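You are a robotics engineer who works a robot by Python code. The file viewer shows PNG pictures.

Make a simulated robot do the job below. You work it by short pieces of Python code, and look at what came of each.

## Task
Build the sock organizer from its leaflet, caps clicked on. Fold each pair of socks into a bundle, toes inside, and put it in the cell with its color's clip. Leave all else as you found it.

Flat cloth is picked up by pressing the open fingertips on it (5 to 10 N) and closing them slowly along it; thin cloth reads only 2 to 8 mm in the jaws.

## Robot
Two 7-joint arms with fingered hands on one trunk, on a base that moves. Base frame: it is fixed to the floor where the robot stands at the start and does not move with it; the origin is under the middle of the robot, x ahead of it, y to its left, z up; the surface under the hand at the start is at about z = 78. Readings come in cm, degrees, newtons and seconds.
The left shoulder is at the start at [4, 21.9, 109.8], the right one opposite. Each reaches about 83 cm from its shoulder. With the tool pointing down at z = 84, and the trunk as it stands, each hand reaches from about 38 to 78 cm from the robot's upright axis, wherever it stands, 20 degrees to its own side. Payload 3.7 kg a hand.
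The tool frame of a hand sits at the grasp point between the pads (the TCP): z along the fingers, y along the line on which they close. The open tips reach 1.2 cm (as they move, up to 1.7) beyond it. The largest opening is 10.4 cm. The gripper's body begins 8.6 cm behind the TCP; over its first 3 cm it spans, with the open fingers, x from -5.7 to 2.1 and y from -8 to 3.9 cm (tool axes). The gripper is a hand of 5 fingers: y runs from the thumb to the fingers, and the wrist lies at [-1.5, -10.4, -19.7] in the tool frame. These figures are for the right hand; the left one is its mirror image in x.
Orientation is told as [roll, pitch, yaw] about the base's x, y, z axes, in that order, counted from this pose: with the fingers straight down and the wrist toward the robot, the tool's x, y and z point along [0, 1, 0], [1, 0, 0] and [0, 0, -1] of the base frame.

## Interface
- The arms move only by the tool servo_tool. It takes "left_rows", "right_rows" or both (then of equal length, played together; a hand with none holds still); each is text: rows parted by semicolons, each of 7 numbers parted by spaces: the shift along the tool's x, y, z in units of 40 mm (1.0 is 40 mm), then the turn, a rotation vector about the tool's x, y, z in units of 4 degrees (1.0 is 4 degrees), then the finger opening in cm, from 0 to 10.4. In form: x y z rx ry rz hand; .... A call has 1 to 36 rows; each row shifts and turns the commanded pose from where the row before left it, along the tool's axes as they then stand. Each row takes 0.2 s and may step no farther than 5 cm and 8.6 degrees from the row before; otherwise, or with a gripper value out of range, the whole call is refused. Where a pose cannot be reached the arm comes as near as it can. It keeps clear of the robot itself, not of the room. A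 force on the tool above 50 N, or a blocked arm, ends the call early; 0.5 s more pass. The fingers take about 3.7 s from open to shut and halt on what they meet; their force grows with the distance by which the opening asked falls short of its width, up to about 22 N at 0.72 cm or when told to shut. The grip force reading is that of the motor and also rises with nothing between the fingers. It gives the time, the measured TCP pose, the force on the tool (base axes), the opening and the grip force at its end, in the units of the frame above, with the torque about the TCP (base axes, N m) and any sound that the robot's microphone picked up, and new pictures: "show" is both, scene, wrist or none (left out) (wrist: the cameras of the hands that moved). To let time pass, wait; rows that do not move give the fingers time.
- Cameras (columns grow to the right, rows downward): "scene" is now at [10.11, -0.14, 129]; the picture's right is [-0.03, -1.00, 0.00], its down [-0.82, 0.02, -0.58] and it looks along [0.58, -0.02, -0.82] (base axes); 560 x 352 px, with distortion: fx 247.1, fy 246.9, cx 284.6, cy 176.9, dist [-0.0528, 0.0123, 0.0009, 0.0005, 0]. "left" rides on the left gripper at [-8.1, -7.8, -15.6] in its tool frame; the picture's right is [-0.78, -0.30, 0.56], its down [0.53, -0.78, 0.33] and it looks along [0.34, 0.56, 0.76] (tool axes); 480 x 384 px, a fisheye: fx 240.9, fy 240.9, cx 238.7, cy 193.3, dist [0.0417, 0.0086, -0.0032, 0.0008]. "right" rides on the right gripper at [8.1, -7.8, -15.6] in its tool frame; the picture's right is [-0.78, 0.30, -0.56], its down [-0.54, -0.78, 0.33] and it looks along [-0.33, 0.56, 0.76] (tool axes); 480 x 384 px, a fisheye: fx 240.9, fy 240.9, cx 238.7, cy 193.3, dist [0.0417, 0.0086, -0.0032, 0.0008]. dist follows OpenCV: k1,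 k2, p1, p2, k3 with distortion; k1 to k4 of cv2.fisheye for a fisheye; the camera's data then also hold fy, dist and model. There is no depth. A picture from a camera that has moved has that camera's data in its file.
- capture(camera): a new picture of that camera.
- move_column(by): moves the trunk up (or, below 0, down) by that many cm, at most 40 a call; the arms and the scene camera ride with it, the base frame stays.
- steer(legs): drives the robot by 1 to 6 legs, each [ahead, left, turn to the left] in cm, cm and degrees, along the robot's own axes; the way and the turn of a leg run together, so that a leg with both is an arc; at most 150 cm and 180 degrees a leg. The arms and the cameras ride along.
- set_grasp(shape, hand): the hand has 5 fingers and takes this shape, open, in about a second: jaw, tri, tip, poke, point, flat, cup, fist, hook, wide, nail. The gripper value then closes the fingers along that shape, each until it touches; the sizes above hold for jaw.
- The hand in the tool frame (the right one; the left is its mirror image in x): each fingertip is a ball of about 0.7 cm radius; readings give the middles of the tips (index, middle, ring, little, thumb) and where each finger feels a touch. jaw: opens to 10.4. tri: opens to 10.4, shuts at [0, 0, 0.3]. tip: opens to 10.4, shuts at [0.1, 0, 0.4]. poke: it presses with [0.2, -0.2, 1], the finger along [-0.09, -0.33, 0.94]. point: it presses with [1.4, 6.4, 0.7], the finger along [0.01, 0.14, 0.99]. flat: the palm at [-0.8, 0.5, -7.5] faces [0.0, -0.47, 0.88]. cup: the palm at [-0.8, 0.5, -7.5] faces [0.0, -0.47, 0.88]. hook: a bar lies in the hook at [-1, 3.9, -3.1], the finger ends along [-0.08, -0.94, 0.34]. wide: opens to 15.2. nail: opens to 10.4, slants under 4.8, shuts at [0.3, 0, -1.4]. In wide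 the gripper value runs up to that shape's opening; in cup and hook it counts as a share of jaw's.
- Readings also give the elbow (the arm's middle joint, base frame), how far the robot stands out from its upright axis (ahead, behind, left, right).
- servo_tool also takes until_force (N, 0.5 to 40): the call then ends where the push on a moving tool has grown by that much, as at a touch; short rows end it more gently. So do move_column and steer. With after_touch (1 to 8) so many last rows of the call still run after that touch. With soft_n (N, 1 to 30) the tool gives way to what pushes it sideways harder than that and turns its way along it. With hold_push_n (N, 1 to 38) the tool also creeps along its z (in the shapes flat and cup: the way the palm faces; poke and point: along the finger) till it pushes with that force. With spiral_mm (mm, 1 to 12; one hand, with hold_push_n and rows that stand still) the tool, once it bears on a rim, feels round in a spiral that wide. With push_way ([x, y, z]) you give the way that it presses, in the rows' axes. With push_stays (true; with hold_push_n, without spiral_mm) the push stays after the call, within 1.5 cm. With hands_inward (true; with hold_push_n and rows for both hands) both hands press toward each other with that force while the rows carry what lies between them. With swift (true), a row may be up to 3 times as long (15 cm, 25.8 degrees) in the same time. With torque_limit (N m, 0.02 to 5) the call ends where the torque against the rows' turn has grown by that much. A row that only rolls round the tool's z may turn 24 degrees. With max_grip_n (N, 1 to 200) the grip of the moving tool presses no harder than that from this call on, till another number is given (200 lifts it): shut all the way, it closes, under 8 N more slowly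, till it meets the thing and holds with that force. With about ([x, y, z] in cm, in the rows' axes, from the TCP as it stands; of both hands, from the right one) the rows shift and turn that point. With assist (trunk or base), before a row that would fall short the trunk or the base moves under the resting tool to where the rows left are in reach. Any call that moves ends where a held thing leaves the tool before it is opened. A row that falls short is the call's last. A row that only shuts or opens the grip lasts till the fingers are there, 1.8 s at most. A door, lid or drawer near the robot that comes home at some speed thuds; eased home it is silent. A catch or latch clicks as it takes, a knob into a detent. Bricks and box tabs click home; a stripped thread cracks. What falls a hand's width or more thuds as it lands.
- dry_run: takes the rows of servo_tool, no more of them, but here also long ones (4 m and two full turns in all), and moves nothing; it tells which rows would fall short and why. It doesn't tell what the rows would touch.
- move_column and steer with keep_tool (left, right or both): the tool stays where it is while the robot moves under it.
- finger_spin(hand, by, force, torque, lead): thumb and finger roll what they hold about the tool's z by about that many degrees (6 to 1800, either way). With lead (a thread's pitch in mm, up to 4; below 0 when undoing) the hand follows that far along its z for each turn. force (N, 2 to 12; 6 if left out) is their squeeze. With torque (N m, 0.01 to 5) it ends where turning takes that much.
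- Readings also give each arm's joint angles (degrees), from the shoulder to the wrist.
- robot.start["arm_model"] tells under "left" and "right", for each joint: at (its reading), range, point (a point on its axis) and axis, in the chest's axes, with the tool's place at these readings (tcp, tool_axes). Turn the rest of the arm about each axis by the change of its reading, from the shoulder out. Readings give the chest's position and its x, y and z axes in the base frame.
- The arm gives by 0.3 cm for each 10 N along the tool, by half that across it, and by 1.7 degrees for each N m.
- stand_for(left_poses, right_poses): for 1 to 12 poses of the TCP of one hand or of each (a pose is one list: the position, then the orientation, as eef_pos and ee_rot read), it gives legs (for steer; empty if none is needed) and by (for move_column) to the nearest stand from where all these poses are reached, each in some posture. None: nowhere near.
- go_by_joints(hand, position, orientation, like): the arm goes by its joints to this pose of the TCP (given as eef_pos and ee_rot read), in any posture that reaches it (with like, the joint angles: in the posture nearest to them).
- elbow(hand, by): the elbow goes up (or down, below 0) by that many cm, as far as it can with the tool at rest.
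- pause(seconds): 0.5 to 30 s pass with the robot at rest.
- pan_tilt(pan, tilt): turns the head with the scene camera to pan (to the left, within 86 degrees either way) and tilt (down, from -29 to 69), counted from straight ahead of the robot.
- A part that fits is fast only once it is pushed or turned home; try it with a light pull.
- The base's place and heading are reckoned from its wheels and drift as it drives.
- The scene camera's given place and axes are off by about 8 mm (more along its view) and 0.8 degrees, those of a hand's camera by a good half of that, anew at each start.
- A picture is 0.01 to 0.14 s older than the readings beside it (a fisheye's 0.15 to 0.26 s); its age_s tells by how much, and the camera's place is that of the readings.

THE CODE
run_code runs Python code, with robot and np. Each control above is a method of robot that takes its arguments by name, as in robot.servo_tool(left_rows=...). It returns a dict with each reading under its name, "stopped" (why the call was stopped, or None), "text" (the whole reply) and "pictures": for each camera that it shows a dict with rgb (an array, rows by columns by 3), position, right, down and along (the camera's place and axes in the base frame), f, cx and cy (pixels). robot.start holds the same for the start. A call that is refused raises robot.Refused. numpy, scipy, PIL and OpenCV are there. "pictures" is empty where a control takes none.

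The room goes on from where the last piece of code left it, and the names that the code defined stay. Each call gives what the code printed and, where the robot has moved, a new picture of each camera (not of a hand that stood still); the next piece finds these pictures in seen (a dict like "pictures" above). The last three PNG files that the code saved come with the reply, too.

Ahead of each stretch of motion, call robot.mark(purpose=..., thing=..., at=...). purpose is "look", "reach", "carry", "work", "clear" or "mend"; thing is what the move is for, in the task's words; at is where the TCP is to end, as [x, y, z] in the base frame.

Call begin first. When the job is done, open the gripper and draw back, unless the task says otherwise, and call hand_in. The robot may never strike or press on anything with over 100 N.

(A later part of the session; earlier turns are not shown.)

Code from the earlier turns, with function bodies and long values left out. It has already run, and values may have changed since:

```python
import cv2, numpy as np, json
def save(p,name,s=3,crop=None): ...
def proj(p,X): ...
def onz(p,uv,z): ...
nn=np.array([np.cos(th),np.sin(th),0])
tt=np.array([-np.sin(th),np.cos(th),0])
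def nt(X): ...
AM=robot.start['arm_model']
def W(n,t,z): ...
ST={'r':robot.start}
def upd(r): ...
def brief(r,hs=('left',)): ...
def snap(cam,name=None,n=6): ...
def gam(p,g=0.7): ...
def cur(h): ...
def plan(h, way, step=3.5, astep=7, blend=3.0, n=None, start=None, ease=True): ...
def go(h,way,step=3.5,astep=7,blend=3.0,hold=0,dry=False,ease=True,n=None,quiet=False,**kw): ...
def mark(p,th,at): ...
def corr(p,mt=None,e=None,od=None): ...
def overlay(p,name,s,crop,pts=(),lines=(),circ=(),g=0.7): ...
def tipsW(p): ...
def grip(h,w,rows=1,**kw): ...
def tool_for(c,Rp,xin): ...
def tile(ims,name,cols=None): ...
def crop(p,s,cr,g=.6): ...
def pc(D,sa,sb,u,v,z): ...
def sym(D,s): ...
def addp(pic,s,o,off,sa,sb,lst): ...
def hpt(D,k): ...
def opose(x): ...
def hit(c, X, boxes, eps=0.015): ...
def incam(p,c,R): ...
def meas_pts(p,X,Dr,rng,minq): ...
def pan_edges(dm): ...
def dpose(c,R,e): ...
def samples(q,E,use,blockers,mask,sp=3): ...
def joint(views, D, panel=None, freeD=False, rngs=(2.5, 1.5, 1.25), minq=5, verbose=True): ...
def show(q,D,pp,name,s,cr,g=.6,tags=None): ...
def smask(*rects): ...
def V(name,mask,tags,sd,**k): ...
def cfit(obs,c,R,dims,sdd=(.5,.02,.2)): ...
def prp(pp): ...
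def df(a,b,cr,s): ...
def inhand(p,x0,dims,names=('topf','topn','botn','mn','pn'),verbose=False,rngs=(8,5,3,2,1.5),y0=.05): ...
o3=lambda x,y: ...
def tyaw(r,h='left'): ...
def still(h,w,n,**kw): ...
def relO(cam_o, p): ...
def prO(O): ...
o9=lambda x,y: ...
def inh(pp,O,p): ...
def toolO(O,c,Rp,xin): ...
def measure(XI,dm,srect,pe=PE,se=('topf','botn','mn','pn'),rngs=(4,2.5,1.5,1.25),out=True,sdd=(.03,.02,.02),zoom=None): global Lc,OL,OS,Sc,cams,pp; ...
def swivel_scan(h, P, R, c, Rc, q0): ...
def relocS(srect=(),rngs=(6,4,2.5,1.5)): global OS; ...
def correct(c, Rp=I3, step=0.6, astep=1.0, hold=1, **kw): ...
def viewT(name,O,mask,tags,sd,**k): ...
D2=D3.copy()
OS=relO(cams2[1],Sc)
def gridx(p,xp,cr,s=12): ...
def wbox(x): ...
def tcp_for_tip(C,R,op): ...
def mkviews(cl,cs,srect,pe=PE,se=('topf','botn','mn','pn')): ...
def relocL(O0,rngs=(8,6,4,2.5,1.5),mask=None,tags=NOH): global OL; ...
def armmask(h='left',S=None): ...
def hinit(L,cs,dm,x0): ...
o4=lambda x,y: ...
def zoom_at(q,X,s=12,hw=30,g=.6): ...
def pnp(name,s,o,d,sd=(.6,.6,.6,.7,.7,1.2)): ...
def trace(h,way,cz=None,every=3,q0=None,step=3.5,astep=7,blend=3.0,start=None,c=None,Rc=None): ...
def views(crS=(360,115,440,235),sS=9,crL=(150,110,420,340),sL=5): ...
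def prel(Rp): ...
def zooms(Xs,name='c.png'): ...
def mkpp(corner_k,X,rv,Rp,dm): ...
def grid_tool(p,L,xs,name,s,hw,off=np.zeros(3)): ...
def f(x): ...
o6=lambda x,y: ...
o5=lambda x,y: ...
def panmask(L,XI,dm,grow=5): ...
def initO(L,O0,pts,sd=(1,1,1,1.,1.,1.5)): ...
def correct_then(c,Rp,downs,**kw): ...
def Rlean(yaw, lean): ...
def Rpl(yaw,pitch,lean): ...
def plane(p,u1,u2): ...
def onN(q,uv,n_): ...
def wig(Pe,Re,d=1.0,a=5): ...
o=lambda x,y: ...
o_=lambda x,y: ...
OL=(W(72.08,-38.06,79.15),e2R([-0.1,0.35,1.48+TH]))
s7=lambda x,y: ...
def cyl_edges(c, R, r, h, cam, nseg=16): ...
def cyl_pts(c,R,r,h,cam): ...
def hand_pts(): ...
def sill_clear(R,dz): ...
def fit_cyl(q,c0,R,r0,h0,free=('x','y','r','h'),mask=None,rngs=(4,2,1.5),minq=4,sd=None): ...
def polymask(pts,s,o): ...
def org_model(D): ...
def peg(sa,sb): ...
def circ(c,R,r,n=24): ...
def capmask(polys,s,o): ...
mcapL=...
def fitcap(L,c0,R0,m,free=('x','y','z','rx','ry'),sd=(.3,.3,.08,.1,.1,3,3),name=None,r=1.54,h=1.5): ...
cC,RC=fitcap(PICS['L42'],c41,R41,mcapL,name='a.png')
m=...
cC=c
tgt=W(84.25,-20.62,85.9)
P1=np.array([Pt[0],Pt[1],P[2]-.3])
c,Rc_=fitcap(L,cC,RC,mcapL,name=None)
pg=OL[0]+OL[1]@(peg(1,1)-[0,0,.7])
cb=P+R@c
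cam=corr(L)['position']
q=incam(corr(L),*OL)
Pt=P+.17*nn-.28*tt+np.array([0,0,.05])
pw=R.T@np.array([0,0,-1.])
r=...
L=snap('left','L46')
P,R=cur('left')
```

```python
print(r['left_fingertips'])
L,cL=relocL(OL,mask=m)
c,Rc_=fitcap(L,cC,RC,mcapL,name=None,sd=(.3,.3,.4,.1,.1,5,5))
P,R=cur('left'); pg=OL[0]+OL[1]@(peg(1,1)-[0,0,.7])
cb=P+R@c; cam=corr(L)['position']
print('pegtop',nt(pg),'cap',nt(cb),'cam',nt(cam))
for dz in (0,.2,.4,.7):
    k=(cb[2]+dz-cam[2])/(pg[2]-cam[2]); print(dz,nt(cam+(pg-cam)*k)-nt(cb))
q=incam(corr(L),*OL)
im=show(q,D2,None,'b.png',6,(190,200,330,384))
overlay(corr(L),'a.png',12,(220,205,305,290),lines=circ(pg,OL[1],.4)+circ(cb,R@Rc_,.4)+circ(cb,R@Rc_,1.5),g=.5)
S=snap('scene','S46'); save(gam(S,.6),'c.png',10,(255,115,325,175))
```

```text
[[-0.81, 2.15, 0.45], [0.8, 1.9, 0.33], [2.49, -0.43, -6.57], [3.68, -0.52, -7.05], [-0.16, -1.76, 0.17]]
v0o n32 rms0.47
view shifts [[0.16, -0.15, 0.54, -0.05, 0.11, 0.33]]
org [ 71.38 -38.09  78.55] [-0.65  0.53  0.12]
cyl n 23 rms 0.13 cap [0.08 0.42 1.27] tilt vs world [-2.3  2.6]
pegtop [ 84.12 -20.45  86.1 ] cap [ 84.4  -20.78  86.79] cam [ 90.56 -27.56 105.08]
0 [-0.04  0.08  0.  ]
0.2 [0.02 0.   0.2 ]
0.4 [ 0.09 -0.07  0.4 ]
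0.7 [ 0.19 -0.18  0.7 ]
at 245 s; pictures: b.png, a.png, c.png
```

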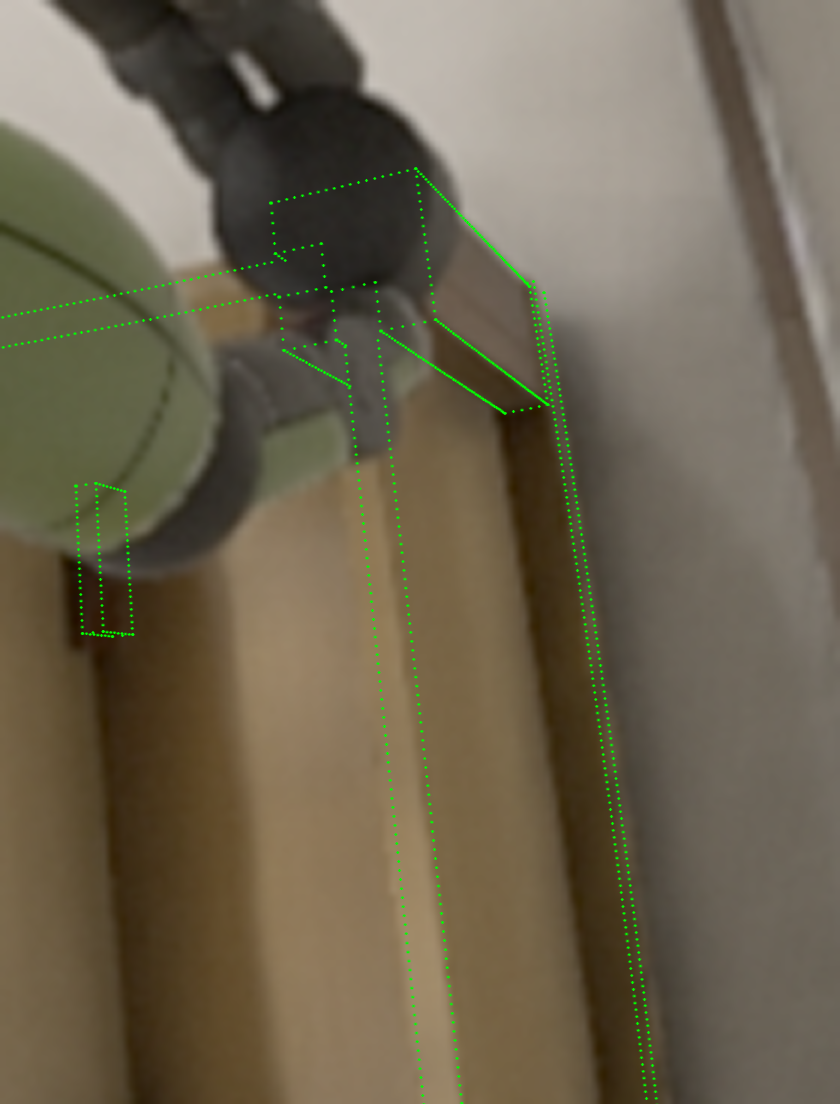

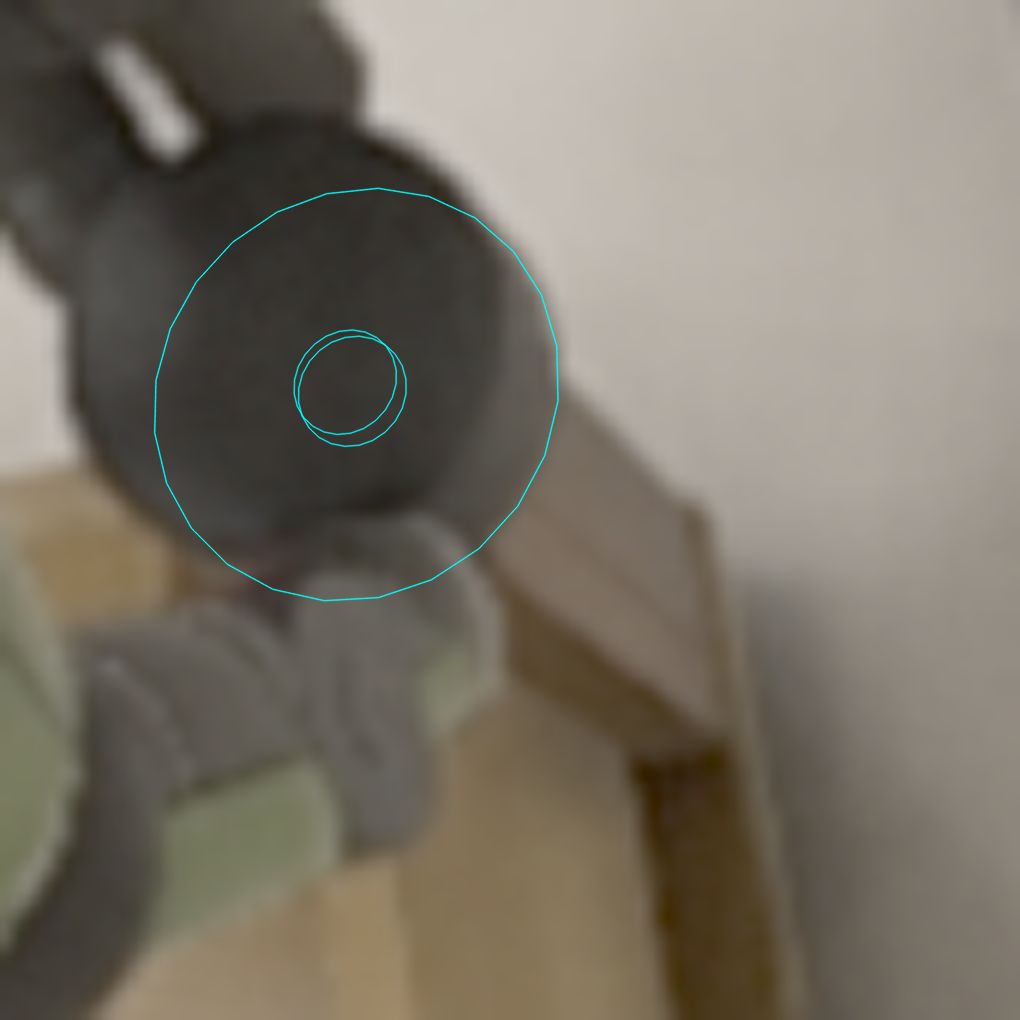

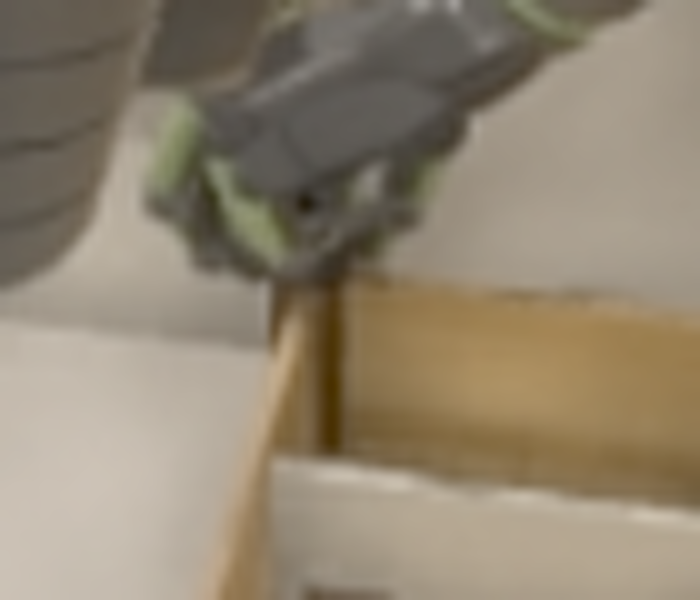

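```python
P,R=cur('left')
pw=R.T@np.array([0,0,-1.])
mark('work','cap',P-[0,0,.4])
r=upd(robot.servo_tool(left_rows=';'.join(['0 0 0 0 0 0 0']*8),hold_push_n=20,max_grip_n=22,push_way=[float(v) for v in pw]))
brief(r); print(r['left_fingertips'])
L=snap('left','L47'); 
c,Rc_=fitcap(L,c,RC,mcapL,name='a.png',sd=(.3,.3,.4,.1,.1,5,5))
P,R=cur('left'); print(nt(P+R@c))
```

```text
t 246.5 stopped None base [16.84, -33.47, -17.6] chest z 117.07
left pos [86.92, -2.82, 87.78] nt [ 84.32 -21.27  87.78] rot [-12.4, 0.0, 115.6] F [-2.1, 0.3, 19.7] M [0.08, -0.04, -0.03] w 2.74 gf 21.9 q [83.3, 32.3, -103.1, 33.8, 67.2, -95.6, 140.6] elb [58.59, -7.52, 113.4]
  | left_mean force: [-3.45, -0.12, 16.28]
  | left_touch: [[-0.76, 1.87, 0.19], [1.0, 1.49, 0.68], -, -, [-0.11, -1.28, 0.26]]
  | right_mean force: [-0.01, 0.21, -0.11]
  | left joints allow a turn about the tool's z of: [130.0, -10.0]
  | heard: snap
[[-0.8, 2.23, 0.49], [1.06, 1.88, 0.24], [2.49, -0.43, -6.57], [3.68, -0.52, -7.05], [-0.06, -1.69, 0.1]]
cyl n 24 rms 0.12 cap [0.07 0.48 1.11] tilt vs world [-1.2  2.9]
[ 84.38 -20.77  86.68]
at 247 s; pictures: scene, a.png
```

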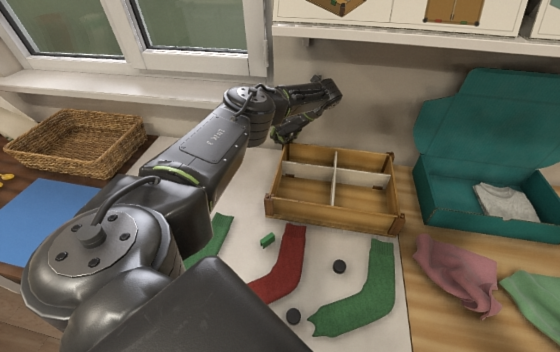

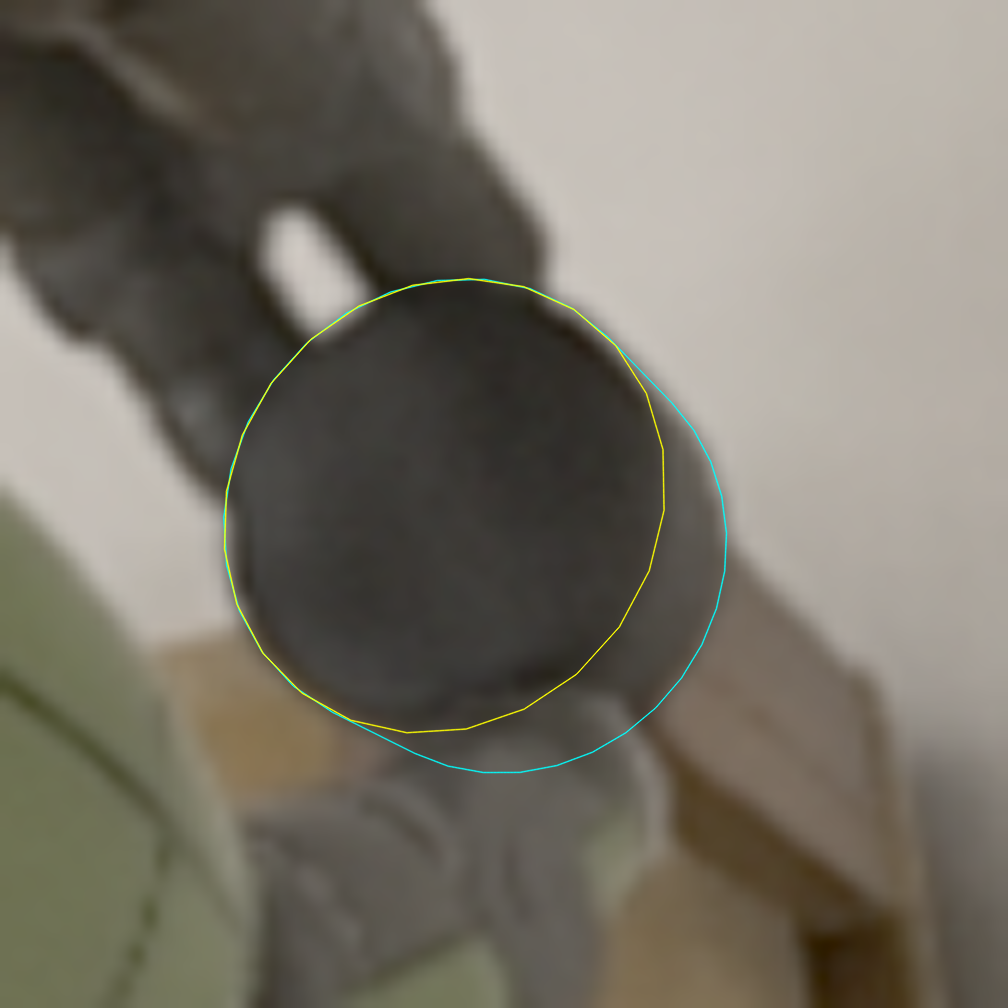

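```python
P,R=cur('left')
up=R.T@np.array([0,0,1.])
def uprow(d,w=0): return '%.4f %.4f %.4f 0 0 0 %.1f'%(*(up*d/4),w)
mark('work','cap',P+[0,0,.6])
r=upd(robot.servo_tool(left_rows=';'.join([uprow(.3),uprow(.3),uprow(.15),uprow(0),uprow(0)]))); brief(r); print(r['left_fingertips'])
```

```text
t 247.7 stopped None base [16.84, -33.47, -17.6] chest z 117.07
left pos [86.88, -2.84, 87.89] nt [ 84.28 -21.28  87.89] rot [-12.1, 0.0, 115.5] F [-2.6, 0.3, 8.5] M [0.06, -0.05, 0.03] w 2.56 gf 22.0 q [83.6, 33.0, -102.8, 35.3, 67.0, -96.2, 141.0] elb [58.59, -7.08, 113.62]
  | left_mean force: [-2.35, -0.52, 9.37]
  | left_touch: [[-0.77, 1.8, 0.27], [0.8, 1.41, 0.3], -, -, [-0.22, -1.21, 0.19]]
  | right_mean force: [0.04, 0.19, -0.1]
  | left joints allow a turn about the tool's z of: [130.0, -10.0]
[[-0.8, 2.23, 0.49], [1.0, 1.79, 0.32], [2.49, -0.43, -6.57], [3.68, -0.52, -7.05], [-0.1, -1.7, 0.18]]
at 248 s; pictures: scene
```

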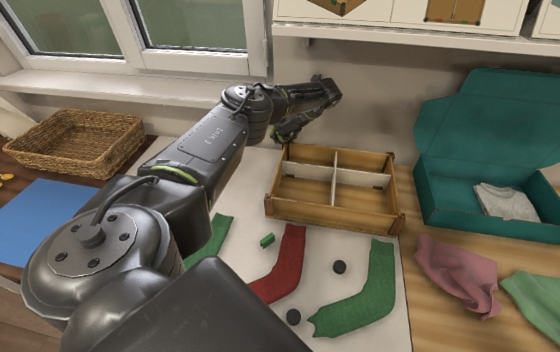

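```python
r=upd(robot.servo_tool(left_rows=';'.join([uprow(.3),uprow(.3),uprow(.15),uprow(0),uprow(0)]))); brief(r); print(r['left_fingertips'])
L=snap('left','L48'); 
c,Rc_=fitcap(L,c,RC,mcapL,name='a.png',sd=(.3,.3,.4,.1,.1,5,5))
P,R=cur('left'); print(nt(P+R@c))
```

```text
t 248.8 stopped None base [16.84, -33.47, -17.6] chest z 117.06
left pos [86.87, -2.83, 87.98] nt [ 84.27 -21.27  87.98] rot [-11.8, 0.1, 115.5] F [-3.0, -0.4, -1.8] M [-0.02, -0.07, 0.05] w 2.52 gf 22.0 q [83.9, 33.4, -102.6, 36.1, 67.1, -96.7, 141.1] elb [58.5, -6.9, 113.7]
  | left_mean force: [-3.03, -0.34, -1.65]
  | left_touch: [[-0.84, 1.77, 0.41], [0.62, 1.51, 0.36], -, -, [-0.25, -1.2, 0.2]]
  | right_mean force: [0.0, 0.19, -0.12]
  | left joints allow a turn about the tool's z of: [130.0, -10.0]
[[-0.8, 2.23, 0.49], [1.0, 1.79, 0.32], [2.49, -0.43, -6.57], [3.68, -0.52, -7.05], [-0.1, -1.7, 0.18]]
cyl n 23 rms 0.15 cap [0.07 0.46 1.26] tilt vs world [-2.3  3. ]
[ 84.35 -20.79  86.74]
at 249 s; pictures: scene, a.png
```

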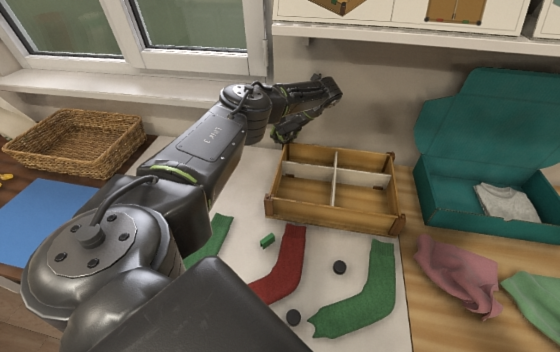

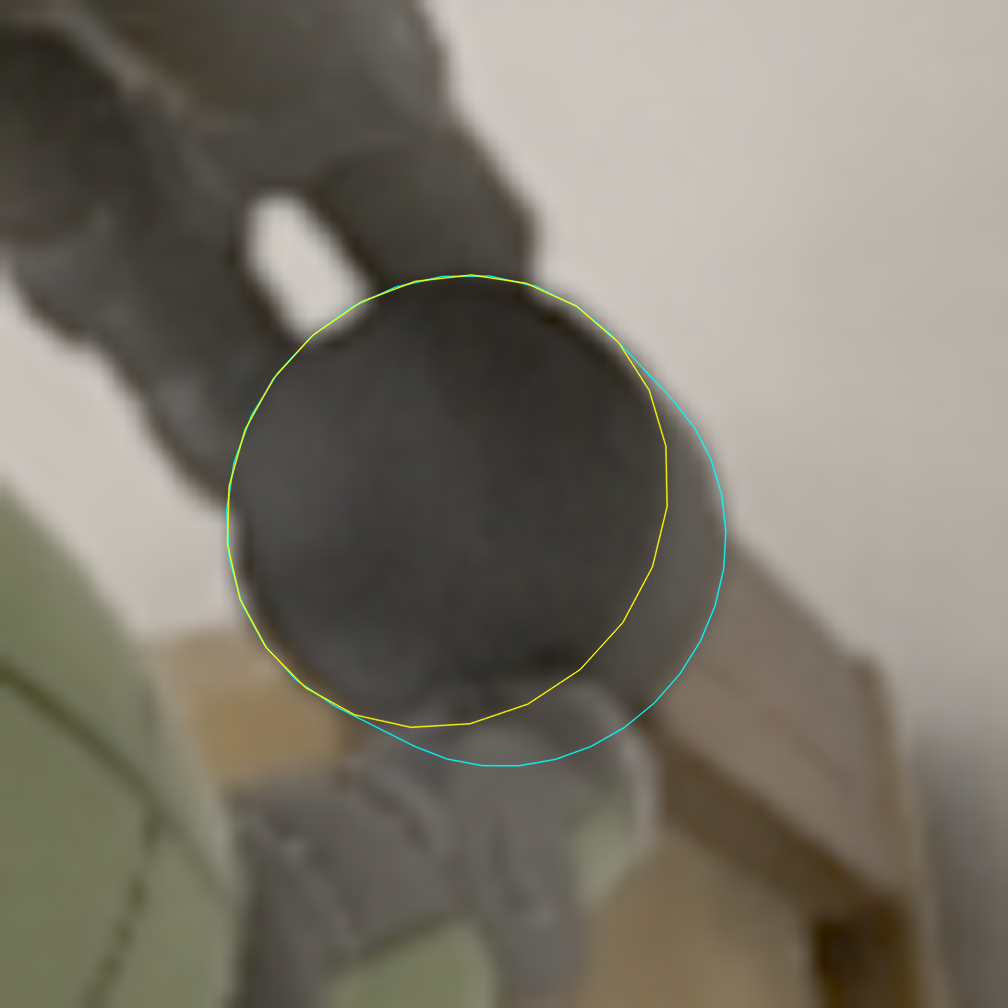

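```python
r=ST['r']; c0=np.array(r['chest position']); Rc0=np.array(r['chest axes']).T
print(c0, nt(c0))
q0=[60,30,-60,60,40,-60,60]
BRp=W(85.1,-55.8,88.0); C3=W(47.5,-42.4,79.5)
for cz in (117,110):
  c=c0.copy(); c[2]=cz
  for pitch,lean in ((0,0),(0,10),(-6,0),(-8,8),(0,-10),(-8,-8)):
    best=[]
    for yaw in (-75,-55,-40,-25,-10,10):
        R=Rpl(yaw,pitch,lean); wr=BRp+R@[1.5,-10.4,-19.7]
        sh=c+Rc0@np.array(AM['left']['point'][1])
        best.append((round(np.linalg.norm(wr-sh),1),yaw))
    print(cz,pitch,lean,min(best))
print(nt(sh))
```

```text
[ 17.59 -33.46 117.06] [ 10.06 -36.44 117.06]
117 0 0 (np.float64(61.2), -25)
117 0 10 (np.float64(60.3), -10)
117 -6 0 (np.float64(59.4), -25)
117 -8 8 (np.float64(58.4), -10)
117 0 -10 (np.float64(61.1), -40)
117 -8 -8 (np.float64(58.9), -40)
110 0 0 (np.float64(60.5), -25)
110 0 10 (np.float64(59.6), -10)
110 -6 0 (np.float64(58.6), -25)
110 -8 8 (np.float64(57.5), -10)
110 0 -10 (np.float64(60.4), -40)
110 -8 -8 (np.float64(58.0), -40)
[ 24.2  -19.38 110.05]
at 249 s; pictures: none, as the robot has not moved
```

```python
P,R=cur('left')
R3=Rpl(-15,-6,0)
way=[(P+[0,0,.9]-1.0*nn,R,4.8),(W(78,-21.8,90),R,5),(W(69,-25,94),Rpl(75,0,8),5),(W(55,-38,94),Rpl(15,-4,2),5),(W(47.5,-42.4,84),R3,5)]
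q1=trace('left',way,every=2)
print()
q2=trace('left',[(W(47.5,-42.4,79.3),R3,0),(W(48,-42.6,90),R3,0),(W(70,-51,93),Rpl(-25,-6,0),0),(W(85.1,-55.8,90),Rpl(-25,-6,0),0),(W(85.1,-55.8,87.5),Rpl(-25,-6,0),0)],q0=q1,start=(way[-1][0],R3),every=2)
r=go('left',way,dry=True)
```

```text
0 [ 83. -21.  89.] [  85   36 -103   42   67  -98  144] err 0.03 mg 17
2 [ 78. -22.  90.] [  88   46 -102   69   68 -106  156] err 0.03 mg 9
4 [ 73. -24.  92.] [  91   53 -102   89   67 -108  155] err 0.01 mg 7
6 [ 69. -25.  94.] [  94   57 -103  104   65 -110  151] err 0.01 mg 5
8 [ 66. -28.  94.] [  95   56 -104  114   62 -109  148] err 0.00 mg 6
10 [ 62. -31.  94.] [  95   54 -105  122   60 -109  144] err 0.00 mg 6
12 [ 59. -34.  94.] [  96   50 -106  128   57 -108  140] err 0.00 mg 7
14 [ 56. -37.  94.] [  96   46 -107  133   54 -106  135] err 0.00 mg 9
16 [ 53. -39.  91.] [  93   42 -111  137   45 -103  133] err 0.01 mg 7
18 [ 49. -41.  86.] [  87   36 -119  138   32  -99  131] err 0.01 mg 6
20 [ 47. -42.  84.] [  85   33 -123  137   25  -97  130] err 0.00 mg 7

0 [ 47. -42.  83.] [  83   33 -124  136   23  -96  130] err 0.00 mg 8
2 [ 48. -42.  82.] [  82   32 -125  134   22  -96  130] err 0.00 mg 10
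4 [ 48. -43.  88.] [  91   35 -118  140   33  -98  126] err 0.01 mg 4
6 [ 53. -45.  91.] [  96   40 -116  134   38  -88  115] err 0.02 mg 10
8 [ 59. -47.  92.] [  99   42 -115  122   40  -76  103] err 0.02 mg 22
10 [ 66. -49.  92.] [ 100   40 -114  108   45  -65   92] err 0.02 mg 33
12 [ 72. -52.  93.] [  98   36 -113   92   51  -55   80] err 0.02 mg 34
14 [ 78. -54.  91.] [  94   30 -112   72   59  -47   67] err 0.04 mg 35
16 [ 84. -55.  90.] [  88   20 -108   45   71  -40   47] err 0.09 mg 39
18 [ 85. -56.  88.] [  84   15 -106   34   75  -38   39] err 0.01 mg 32
21 every row is in reach
left fingertips at the last pose, as now bent (base frame): [[57.7, -32.3, 83.9], [57.4, -30.4, 83.9], [54.5, -28.7, 90.6], [54.4, -27.5, 91.1], [53.8, -31.3, 83.7]]
at 249 s; pictures: scene
```

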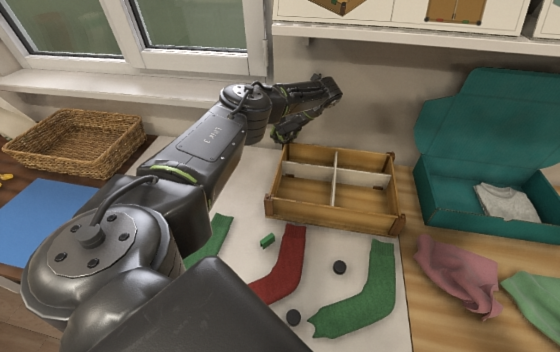

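```python
for y3 in (45,20,-60):
    R3=Rpl(y3,-6,0)
    way=[(P+[0,0,.9]-1.0*nn,R,4.8),(W(78,-21.8,90),R,5),(W(69,-25,93),Rpl((103*2+y3)/3,0,8),5),(W(56,-38,92),Rpl(y3+10,-4,2),5),(W(47.5,-42.4,84),R3,5),(W(47.5,-42.4,79.3),R3,5)]
    print(y3); q1=trace('left',way,every=3)
```

```text
45
0 [ 83. -21.  89.] [  85   36 -103   42   67  -98  144] err 0.03 mg 17
3 [ 74. -23.  91.] [  90   51 -102   82   68 -108  158] err 0.02 mg 7
6 [ 66. -28.  93.] [  94   51 -105  105   71 -112  161] err 0.01 mg 3
9 [ 58. -36.  92.] [  97   38 -110  114   76 -112  166] err 0.01 mg 3
12 [ 51. -40.  88.] [  89   25 -111  115   73 -112  169] err 1.25 mg 3
15 [ 47. -42.  80.] [  76   18 -111  108   63 -112  169] err 1.82 mg 3
16 [ 47. -42.  79.] [  75   18 -111  107   61 -112  169] err 1.65 mg 3
20
0 [ 83. -21.  89.] [  85   36 -103   41   67  -98  144] err 0.03 mg 17
3 [ 75. -23.  91.] [  89   50 -102   78   67 -107  156] err 0.02 mg 8
6 [ 69. -25.  93.] [  93   56 -103  103   65 -109  152] err 0.01 mg 6
9 [ 63. -31.  93.] [  93   52 -105  116   62 -110  150] err 0.00 mg 5
12 [ 58. -36.  92.] [  93   43 -106  125   59 -111  147] err 0.00 mg 4
15 [ 51. -41.  87.] [  86   30 -111  127   54 -112  154] err 0.01 mg 3
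18 [ 47. -42.  80.] [  78   20 -118  121   47 -110  159] err 0.01 mg 5
19 [ 47. -42.  79.] [  77   20 -119  120   46 -109  159] err 0.00 mg 6
-60
0 [ 83. -21.  89.] [  85   36 -103   42   67  -98  144] err 0.03 mg 17
3 [ 77. -22.  90.] [  89   49 -103   76   66 -105  154] err 0.02 mg 10
6 [ 73. -24.  92.] [  92   57 -105   96   61 -102  146] err 0.01 mg 13
9 [ 70. -25.  93.] [  95   64 -106  111   55  -98  134] err 0.01 mg 17
12 [ 67. -27.  93.] [  96   68 -108  122   48  -91  122] err 0.01 mg 22
15 [ 64. -30.  93.] [  96   71 -110  129   42  -82  110] err 0.01 mg 15
18 [ 61. -33.  92.] [  97   73 -111  133   39  -71   95] err 0.01 mg 11
21 [ 59. -35.  92.] [  97   74 -113  134   40  -59   78] err 0.01 mg 10
24 [ 56. -38.  91.] [  98   72 -115  134   44  -48   62] err 0.01 mg 10
27 [ 49. -42.  85.] [  82   62 -116  137   19  -51   74] err 0.03 mg 7
30 [ 47. -42.  79.] [  71   57 -116  131    5  -50   80] err 0.01 mg 13
at 249 s; pictures: none, as the robot has not moved
```

```python
P,R=cur('left'); R3=Rpl(0,-6,0)
mark('clear','cap',W(78,-21.8,90))
r=grip('left',4.8,max_grip_n=14)
P,R=cur('left')
way=[(P+[0,0,1.0]-.6*nn,R,4.8),(W(78,-21.8,90),R,5),(W(69,-25,93.5),Rpl(70,0,8),5),(W(56,-38,92.5),Rpl(14,-4,2),5),(W(47.4,-42.4,84),R3,5)]
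(P0,R0),ps=plan('left',way,3.0,7,1.2)
print([nt(p[0]).round(1).tolist() for p in ps[:5]])
mark('reach','cap',way[-1][0])
r=go('left',way,step=3.0,blend=1.2,hold=1)
L=snap('left','L49'); save(gam(L,.7),'a.png',2)
S=snap('scene','S49'); save(gam(S,.7),'b.png',6,(245,115,425,255))
```

```text
t 250.3 stopped None base [16.84, -33.47, -17.6] chest z 117.06
left pos [86.97, -2.81, 88.17] nt [ 84.38 -21.27  88.17] rot [-11.9, 0.0, 115.3] F [-0.3, -0.1, -0.1] M [0.04, -0.04, 0.0] w 4.82 gf 0.1 q [84.1, 33.5, -102.7, 36.2, 67.0, -96.8, 141.0] elb [58.49, -6.91, 113.8]
  | left_mean force: [-1.38, -0.17, -0.65]
  | right_mean force: [0.01, 0.22, -0.12]
  | left joints allow a turn about the tool's z of: [130.0, -10.0]
  tips [[-0.92, 3.06, 0.46], [0.92, 3.02, 0.41], [2.47, -0.63, -5.83], [3.8, -0.8, -6.19], [0.04, -3.21, 0.29]]
[[83.7, -21.3, 88.9], [81.6, -21.5, 89.5], [78.7, -21.7, 89.9], [76.6, -22.3, 90.5], [74.8, -22.9, 91.2]]
t 256.0 stopped None base [16.84, -33.47, -17.6] chest z 117.05
left pos [55.42, -31.47, 83.93] nt [ 47.44 -42.55  83.93] rot [-0.1, -5.9, 12.6] F [-0.3, 0.1, -0.2] M [0.0, -0.04, 0.01] w 4.97 gf 0.0 q [82.2, 27.2, -118.0, 132.9, 36.1, -107.0, 142.0] elb [58.91, -9.99, 112.29]
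  | left joints allow a turn about the tool's z of: [100.0, -30.0]
at 256 s; pictures: scene, left, a.png, b.png
```

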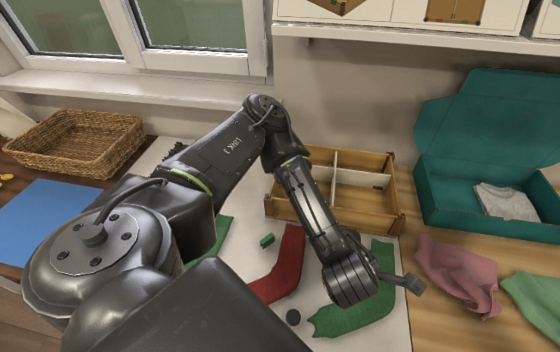

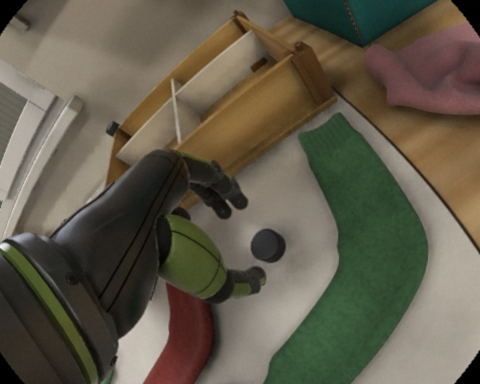

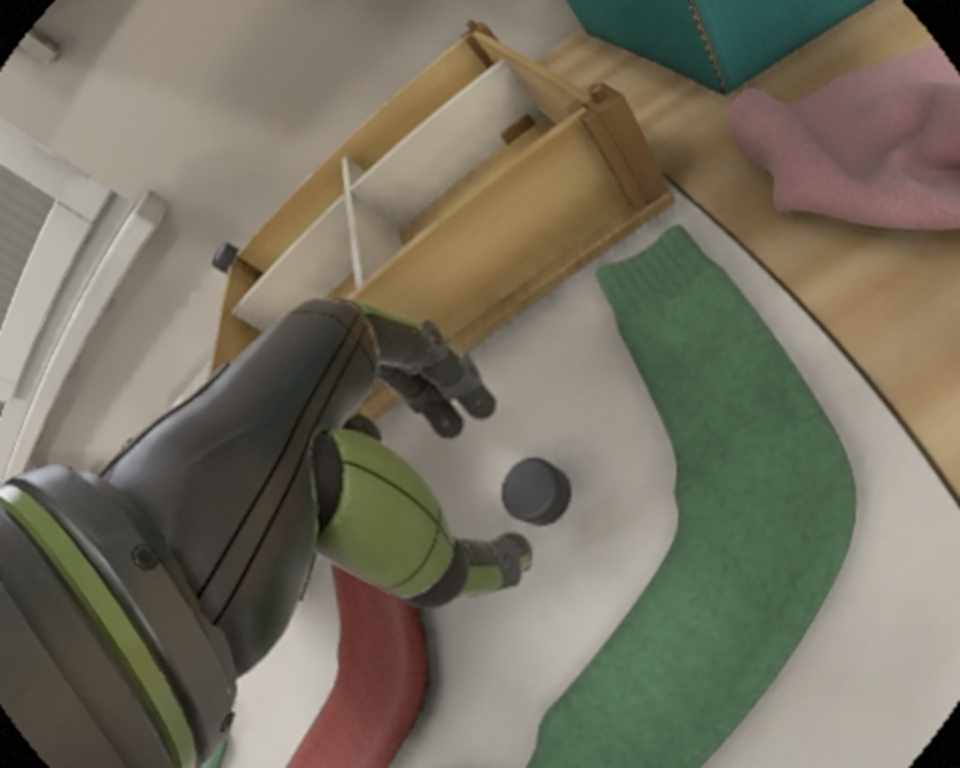

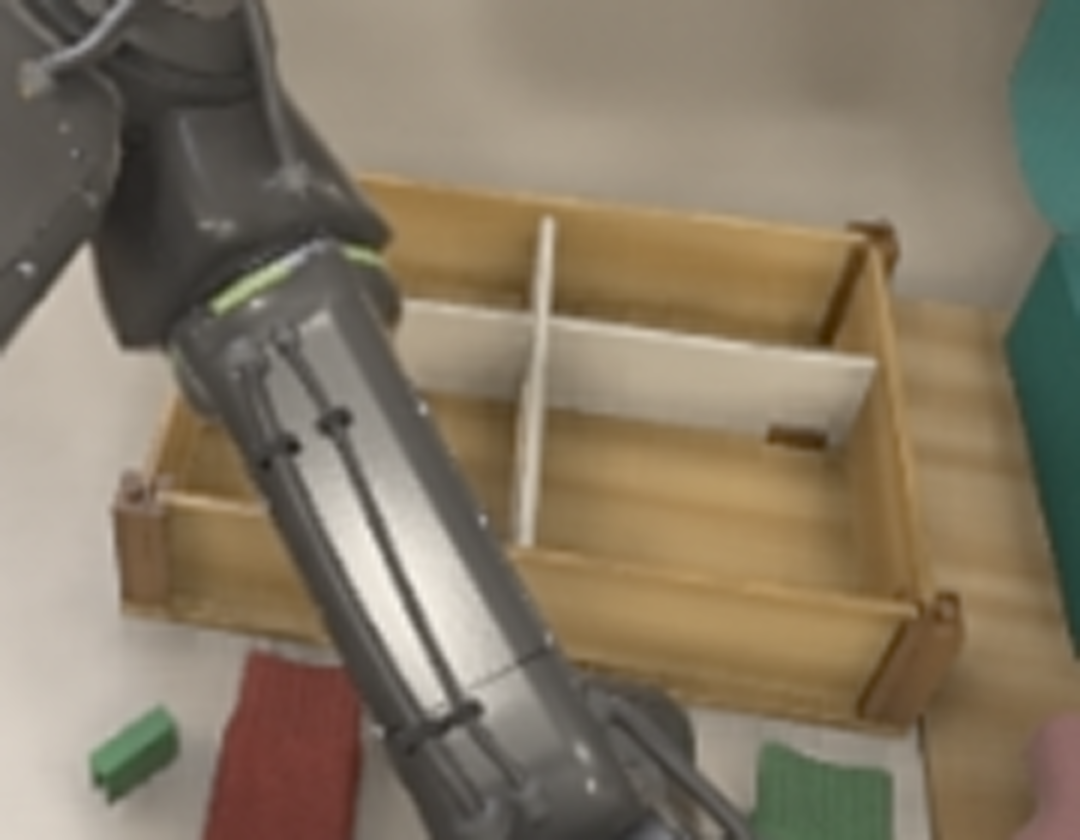

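```python
L,cL=relocL(OS,rngs=(10,8,6,4,2.5,1.5))
q=corr(L)
DOWN=np.array([[0,1.,0],[1,0,0],[0,0,-1]]).T
for z in (77.5,78.0,78.5):
    X=onz(q,(268,245),z+.75); X[2]=z
    c,R_,r_,h_=fit_cyl(q,X,DOWN,1.52,1.5,free=('x','y','r','h'))
    print(z,nt(c),r_,h_)
X=onz(q,(268,245),78.75); X[2]=78
c,R_,r_,h_=fit_cyl(q,X,DOWN,1.52,1.5,free=('x','y','r','h'))
E=cyl_edges(c,R_,r_,h_,q['position']); u=proj(q,c).astype(int)
overlay(q,'a.png',12,(u[0]-42,u[1]-45,u[0]+42,u[1]+39),lines=[(a,b) for e in E.values() for a,b in zip(e[:-1],e[1:])],g=.5)
qq=incam(corr(L),*OL); im=show(qq,D2,None,'b.png',4,(95,0,345,215))
```

```text
v0o n112 rms0.50
view shifts [[-0.21, -0.81, -0.77, 0.36, -1.74, 2.73]]
org [ 72.   -38.28  79.3 ] [-1.68  0.69 -1.15]
cyl n 42 rms 0.14 77.5 [ 48.58 -41.92  77.5 ] 1.6007186853496016 1.493829879374553
cyl n 42 rms 0.14 78.0 [ 48.34 -42.13  78.  ] 1.5628733085226165 1.4600025933891385
cyl n 42 rms 0.14 78.5 [ 48.1  -42.33  78.5 ] 1.5250803781535578 1.425910125086834
cyl n 42 rms 0.14
at 256 s; pictures: a.png, b.png
```

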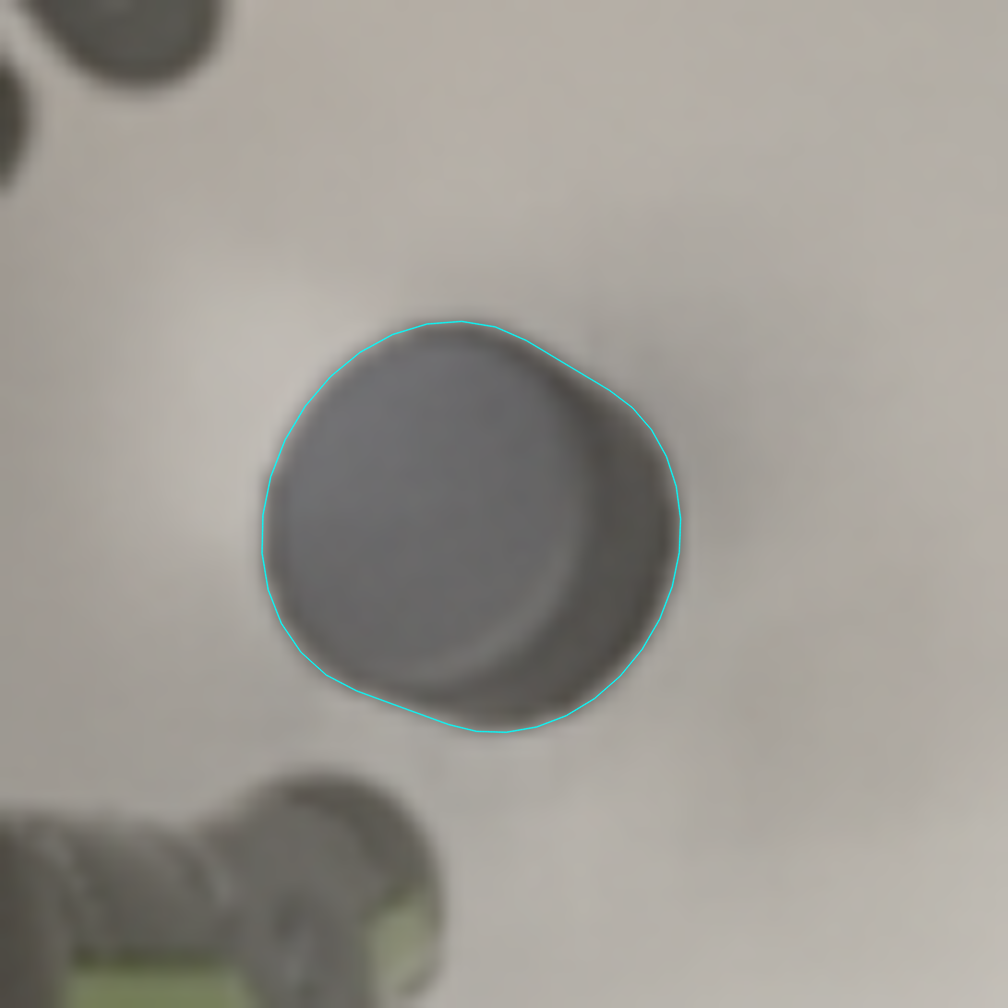

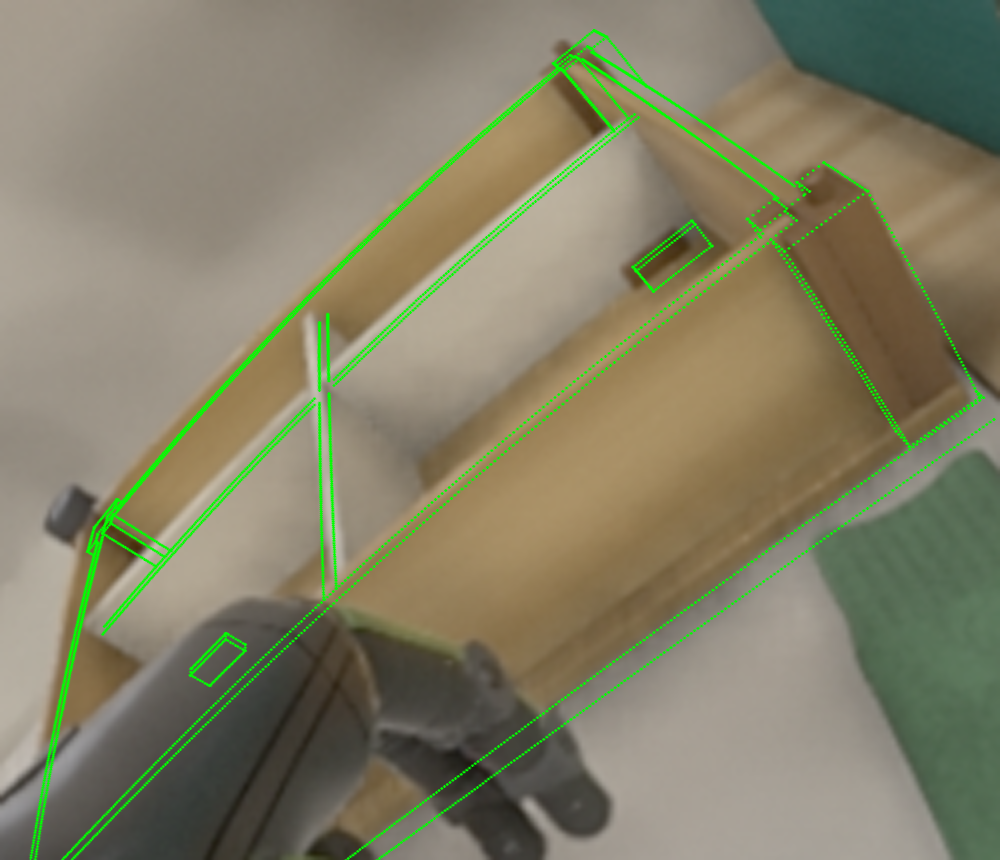

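```python
P,R=cur('left')
capW=W(48.27,-42.19,78.15)
Pt=capW+[0,0,.8]-R3@np.array([0.03,.15,.35])
print(nt(Pt))
mark('reach','cap',Pt)
r=go('left',[(np.r_[Pt[:2],81.3],R3,4.8),(Pt-[0,0,.7],R3,4.8)],step=1.0,blend=.5,until_force=2.5)
L=snap('left','L50'); q=corr(L); P,R=cur('left')
for z in (77.7,78.2):
    X=capW.copy(); X[2]=z
    c,R_,r_,h_=fit_cyl(q,X,DOWN,1.52,1.5,free=('x','y','r','h'),rngs=(8,4,2,1.5))
    print(z,nt(c),r_,h_,R.T@(c+[0,0,.8]-P))
E=cyl_edges(c,R_,r_,h_,q['position']); u=proj(q,c).astype(int)
overlay(q,'a.png',10,(u[0]-52,u[1]-55,u[0]+42,u[1]+49),lines=[(a,b) for e in E.values() for a,b in zip(e[:-1],e[1:])],g=.5)
print([nt(x) for x in tipsW(L)])
```

```text
[ 48.08 -42.22  79.28]
t 258.7 stopped stopped in row 7 (left hand): the force on the tool changed by as much as was asked; the commanded pose now lies on the row's line, as far along as the tool got base [16.84, -33.47, -17.6] chest z 117.05
left pos [55.99, -30.97, 79.68] nt [ 48.11 -42.19  79.68] rot [0.0, -5.8, 12.1] F [-0.2, 0.2, 0.8] M [0.0, 0.0, 0.01] w 4.82 gf 0.1 q [78.3, 27.4, -122.6, 127.8, 29.6, -102.3, 142.1] elb [58.4, -9.7, 110.21]
  | left_touch: [-, -, -, -, [-0.45, -3.5, 1.22]]
  | left joints allow a turn about the tool's z of: [100.0, -40.0]
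  | stopped in row 7 (left hand): the force on the tool changed by as much as was asked; the commanded pose now lies on the row's line, as far along as the tool got
cyl n 42 rms 0.19 77.7 [ 48.52 -42.09  77.7 ] 1.595118339867125 1.5204318013280202 [0.1  0.29 1.22]
cyl n 42 rms 0.20 78.2 [ 48.23 -42.33  78.2 ] 1.5477586983129508 1.475562480679115 [-0.15  0.06  0.69]
[array([ 51.21, -43.09,  79.64]), array([ 51.21, -41.22,  79.61]), array([ 46.78, -39.6 ,  85.2 ]), array([ 46.6 , -38.56,  85.79]), array([ 45.01, -42.14,  78.98])]
at 259 s; pictures: scene, left, a.png
```

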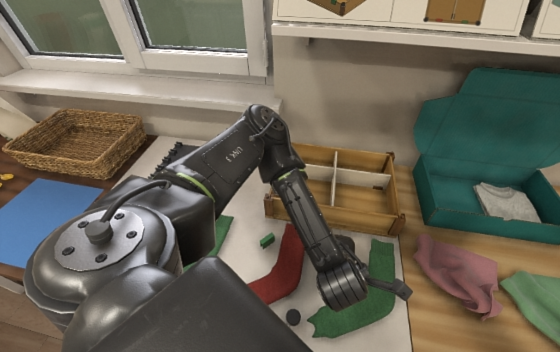

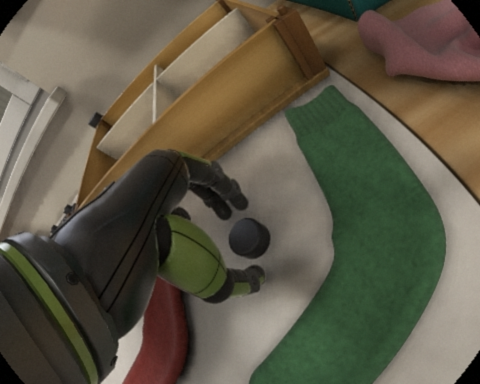

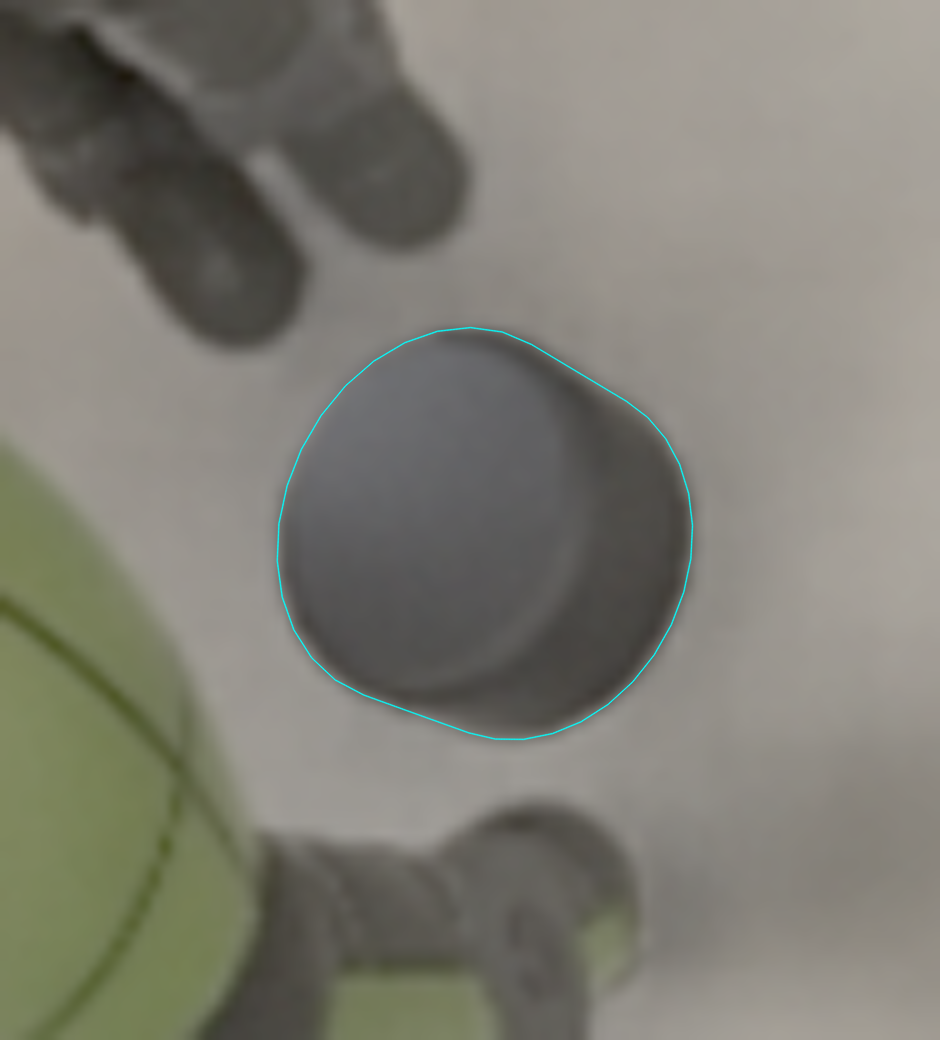

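```python
R3=Rpl(0,-3,0)
Pt=W(48.1,-42.33,79.42)
mark('reach','cap',Pt)
r=go('left',[(Pt,R3,4.3)],n=2,ease=False,quiet=True)
r=grip('left',0,rows=2,max_grip_n=14)
L=snap('left','L51'); P,R=cur('left')
c0=R.T@(W(48.25,-42.3,78.15)-P); RC=R.T@DOWN
c,Rc_=fitcap(L,c0,RC,mcapL,name='a.png',sd=(.3,.3,.1,.1,.1,3,3))
```

```text
t 261.4 stopped None base [16.84, -33.47, -17.6] chest z 117.05
left pos [55.99, -31.16, 79.53] nt [ 48.07 -42.37  79.53] rot [-0.2, -3.2, 12.5] F [-0.5, -0.6, 1.9] M [0.03, -0.02, 0.04] w 2.23 gf 10.9 q [78.5, 28.5, -121.3, 127.3, 31.5, -99.7, 140.8] elb [58.4, -9.11, 110.41]
  | left_mean force: [-0.92, -0.28, 2.44]
  | left_touch: [[-0.83, 1.32, 0.35], [0.58, 1.3, 0.34], -, -, [-0.07, -1.73, 0.52]]
  | right_mean force: [-0.03, 0.11, -0.06]
  | left joints allow a turn about the tool's z of: [90.0, -40.0]
  tips [[-0.89, 1.89, 0.43], [0.91, 1.64, 0.39], [2.51, -0.66, -6.28], [3.66, -0.75, -6.77], [-0.04, -2.11, 0.29]]
cyl n 23 rms 0.19 cap [-0.03  0.04  1.38] tilt vs world [1.1 0.9]
at 261 s; pictures: scene, left, a.png
```

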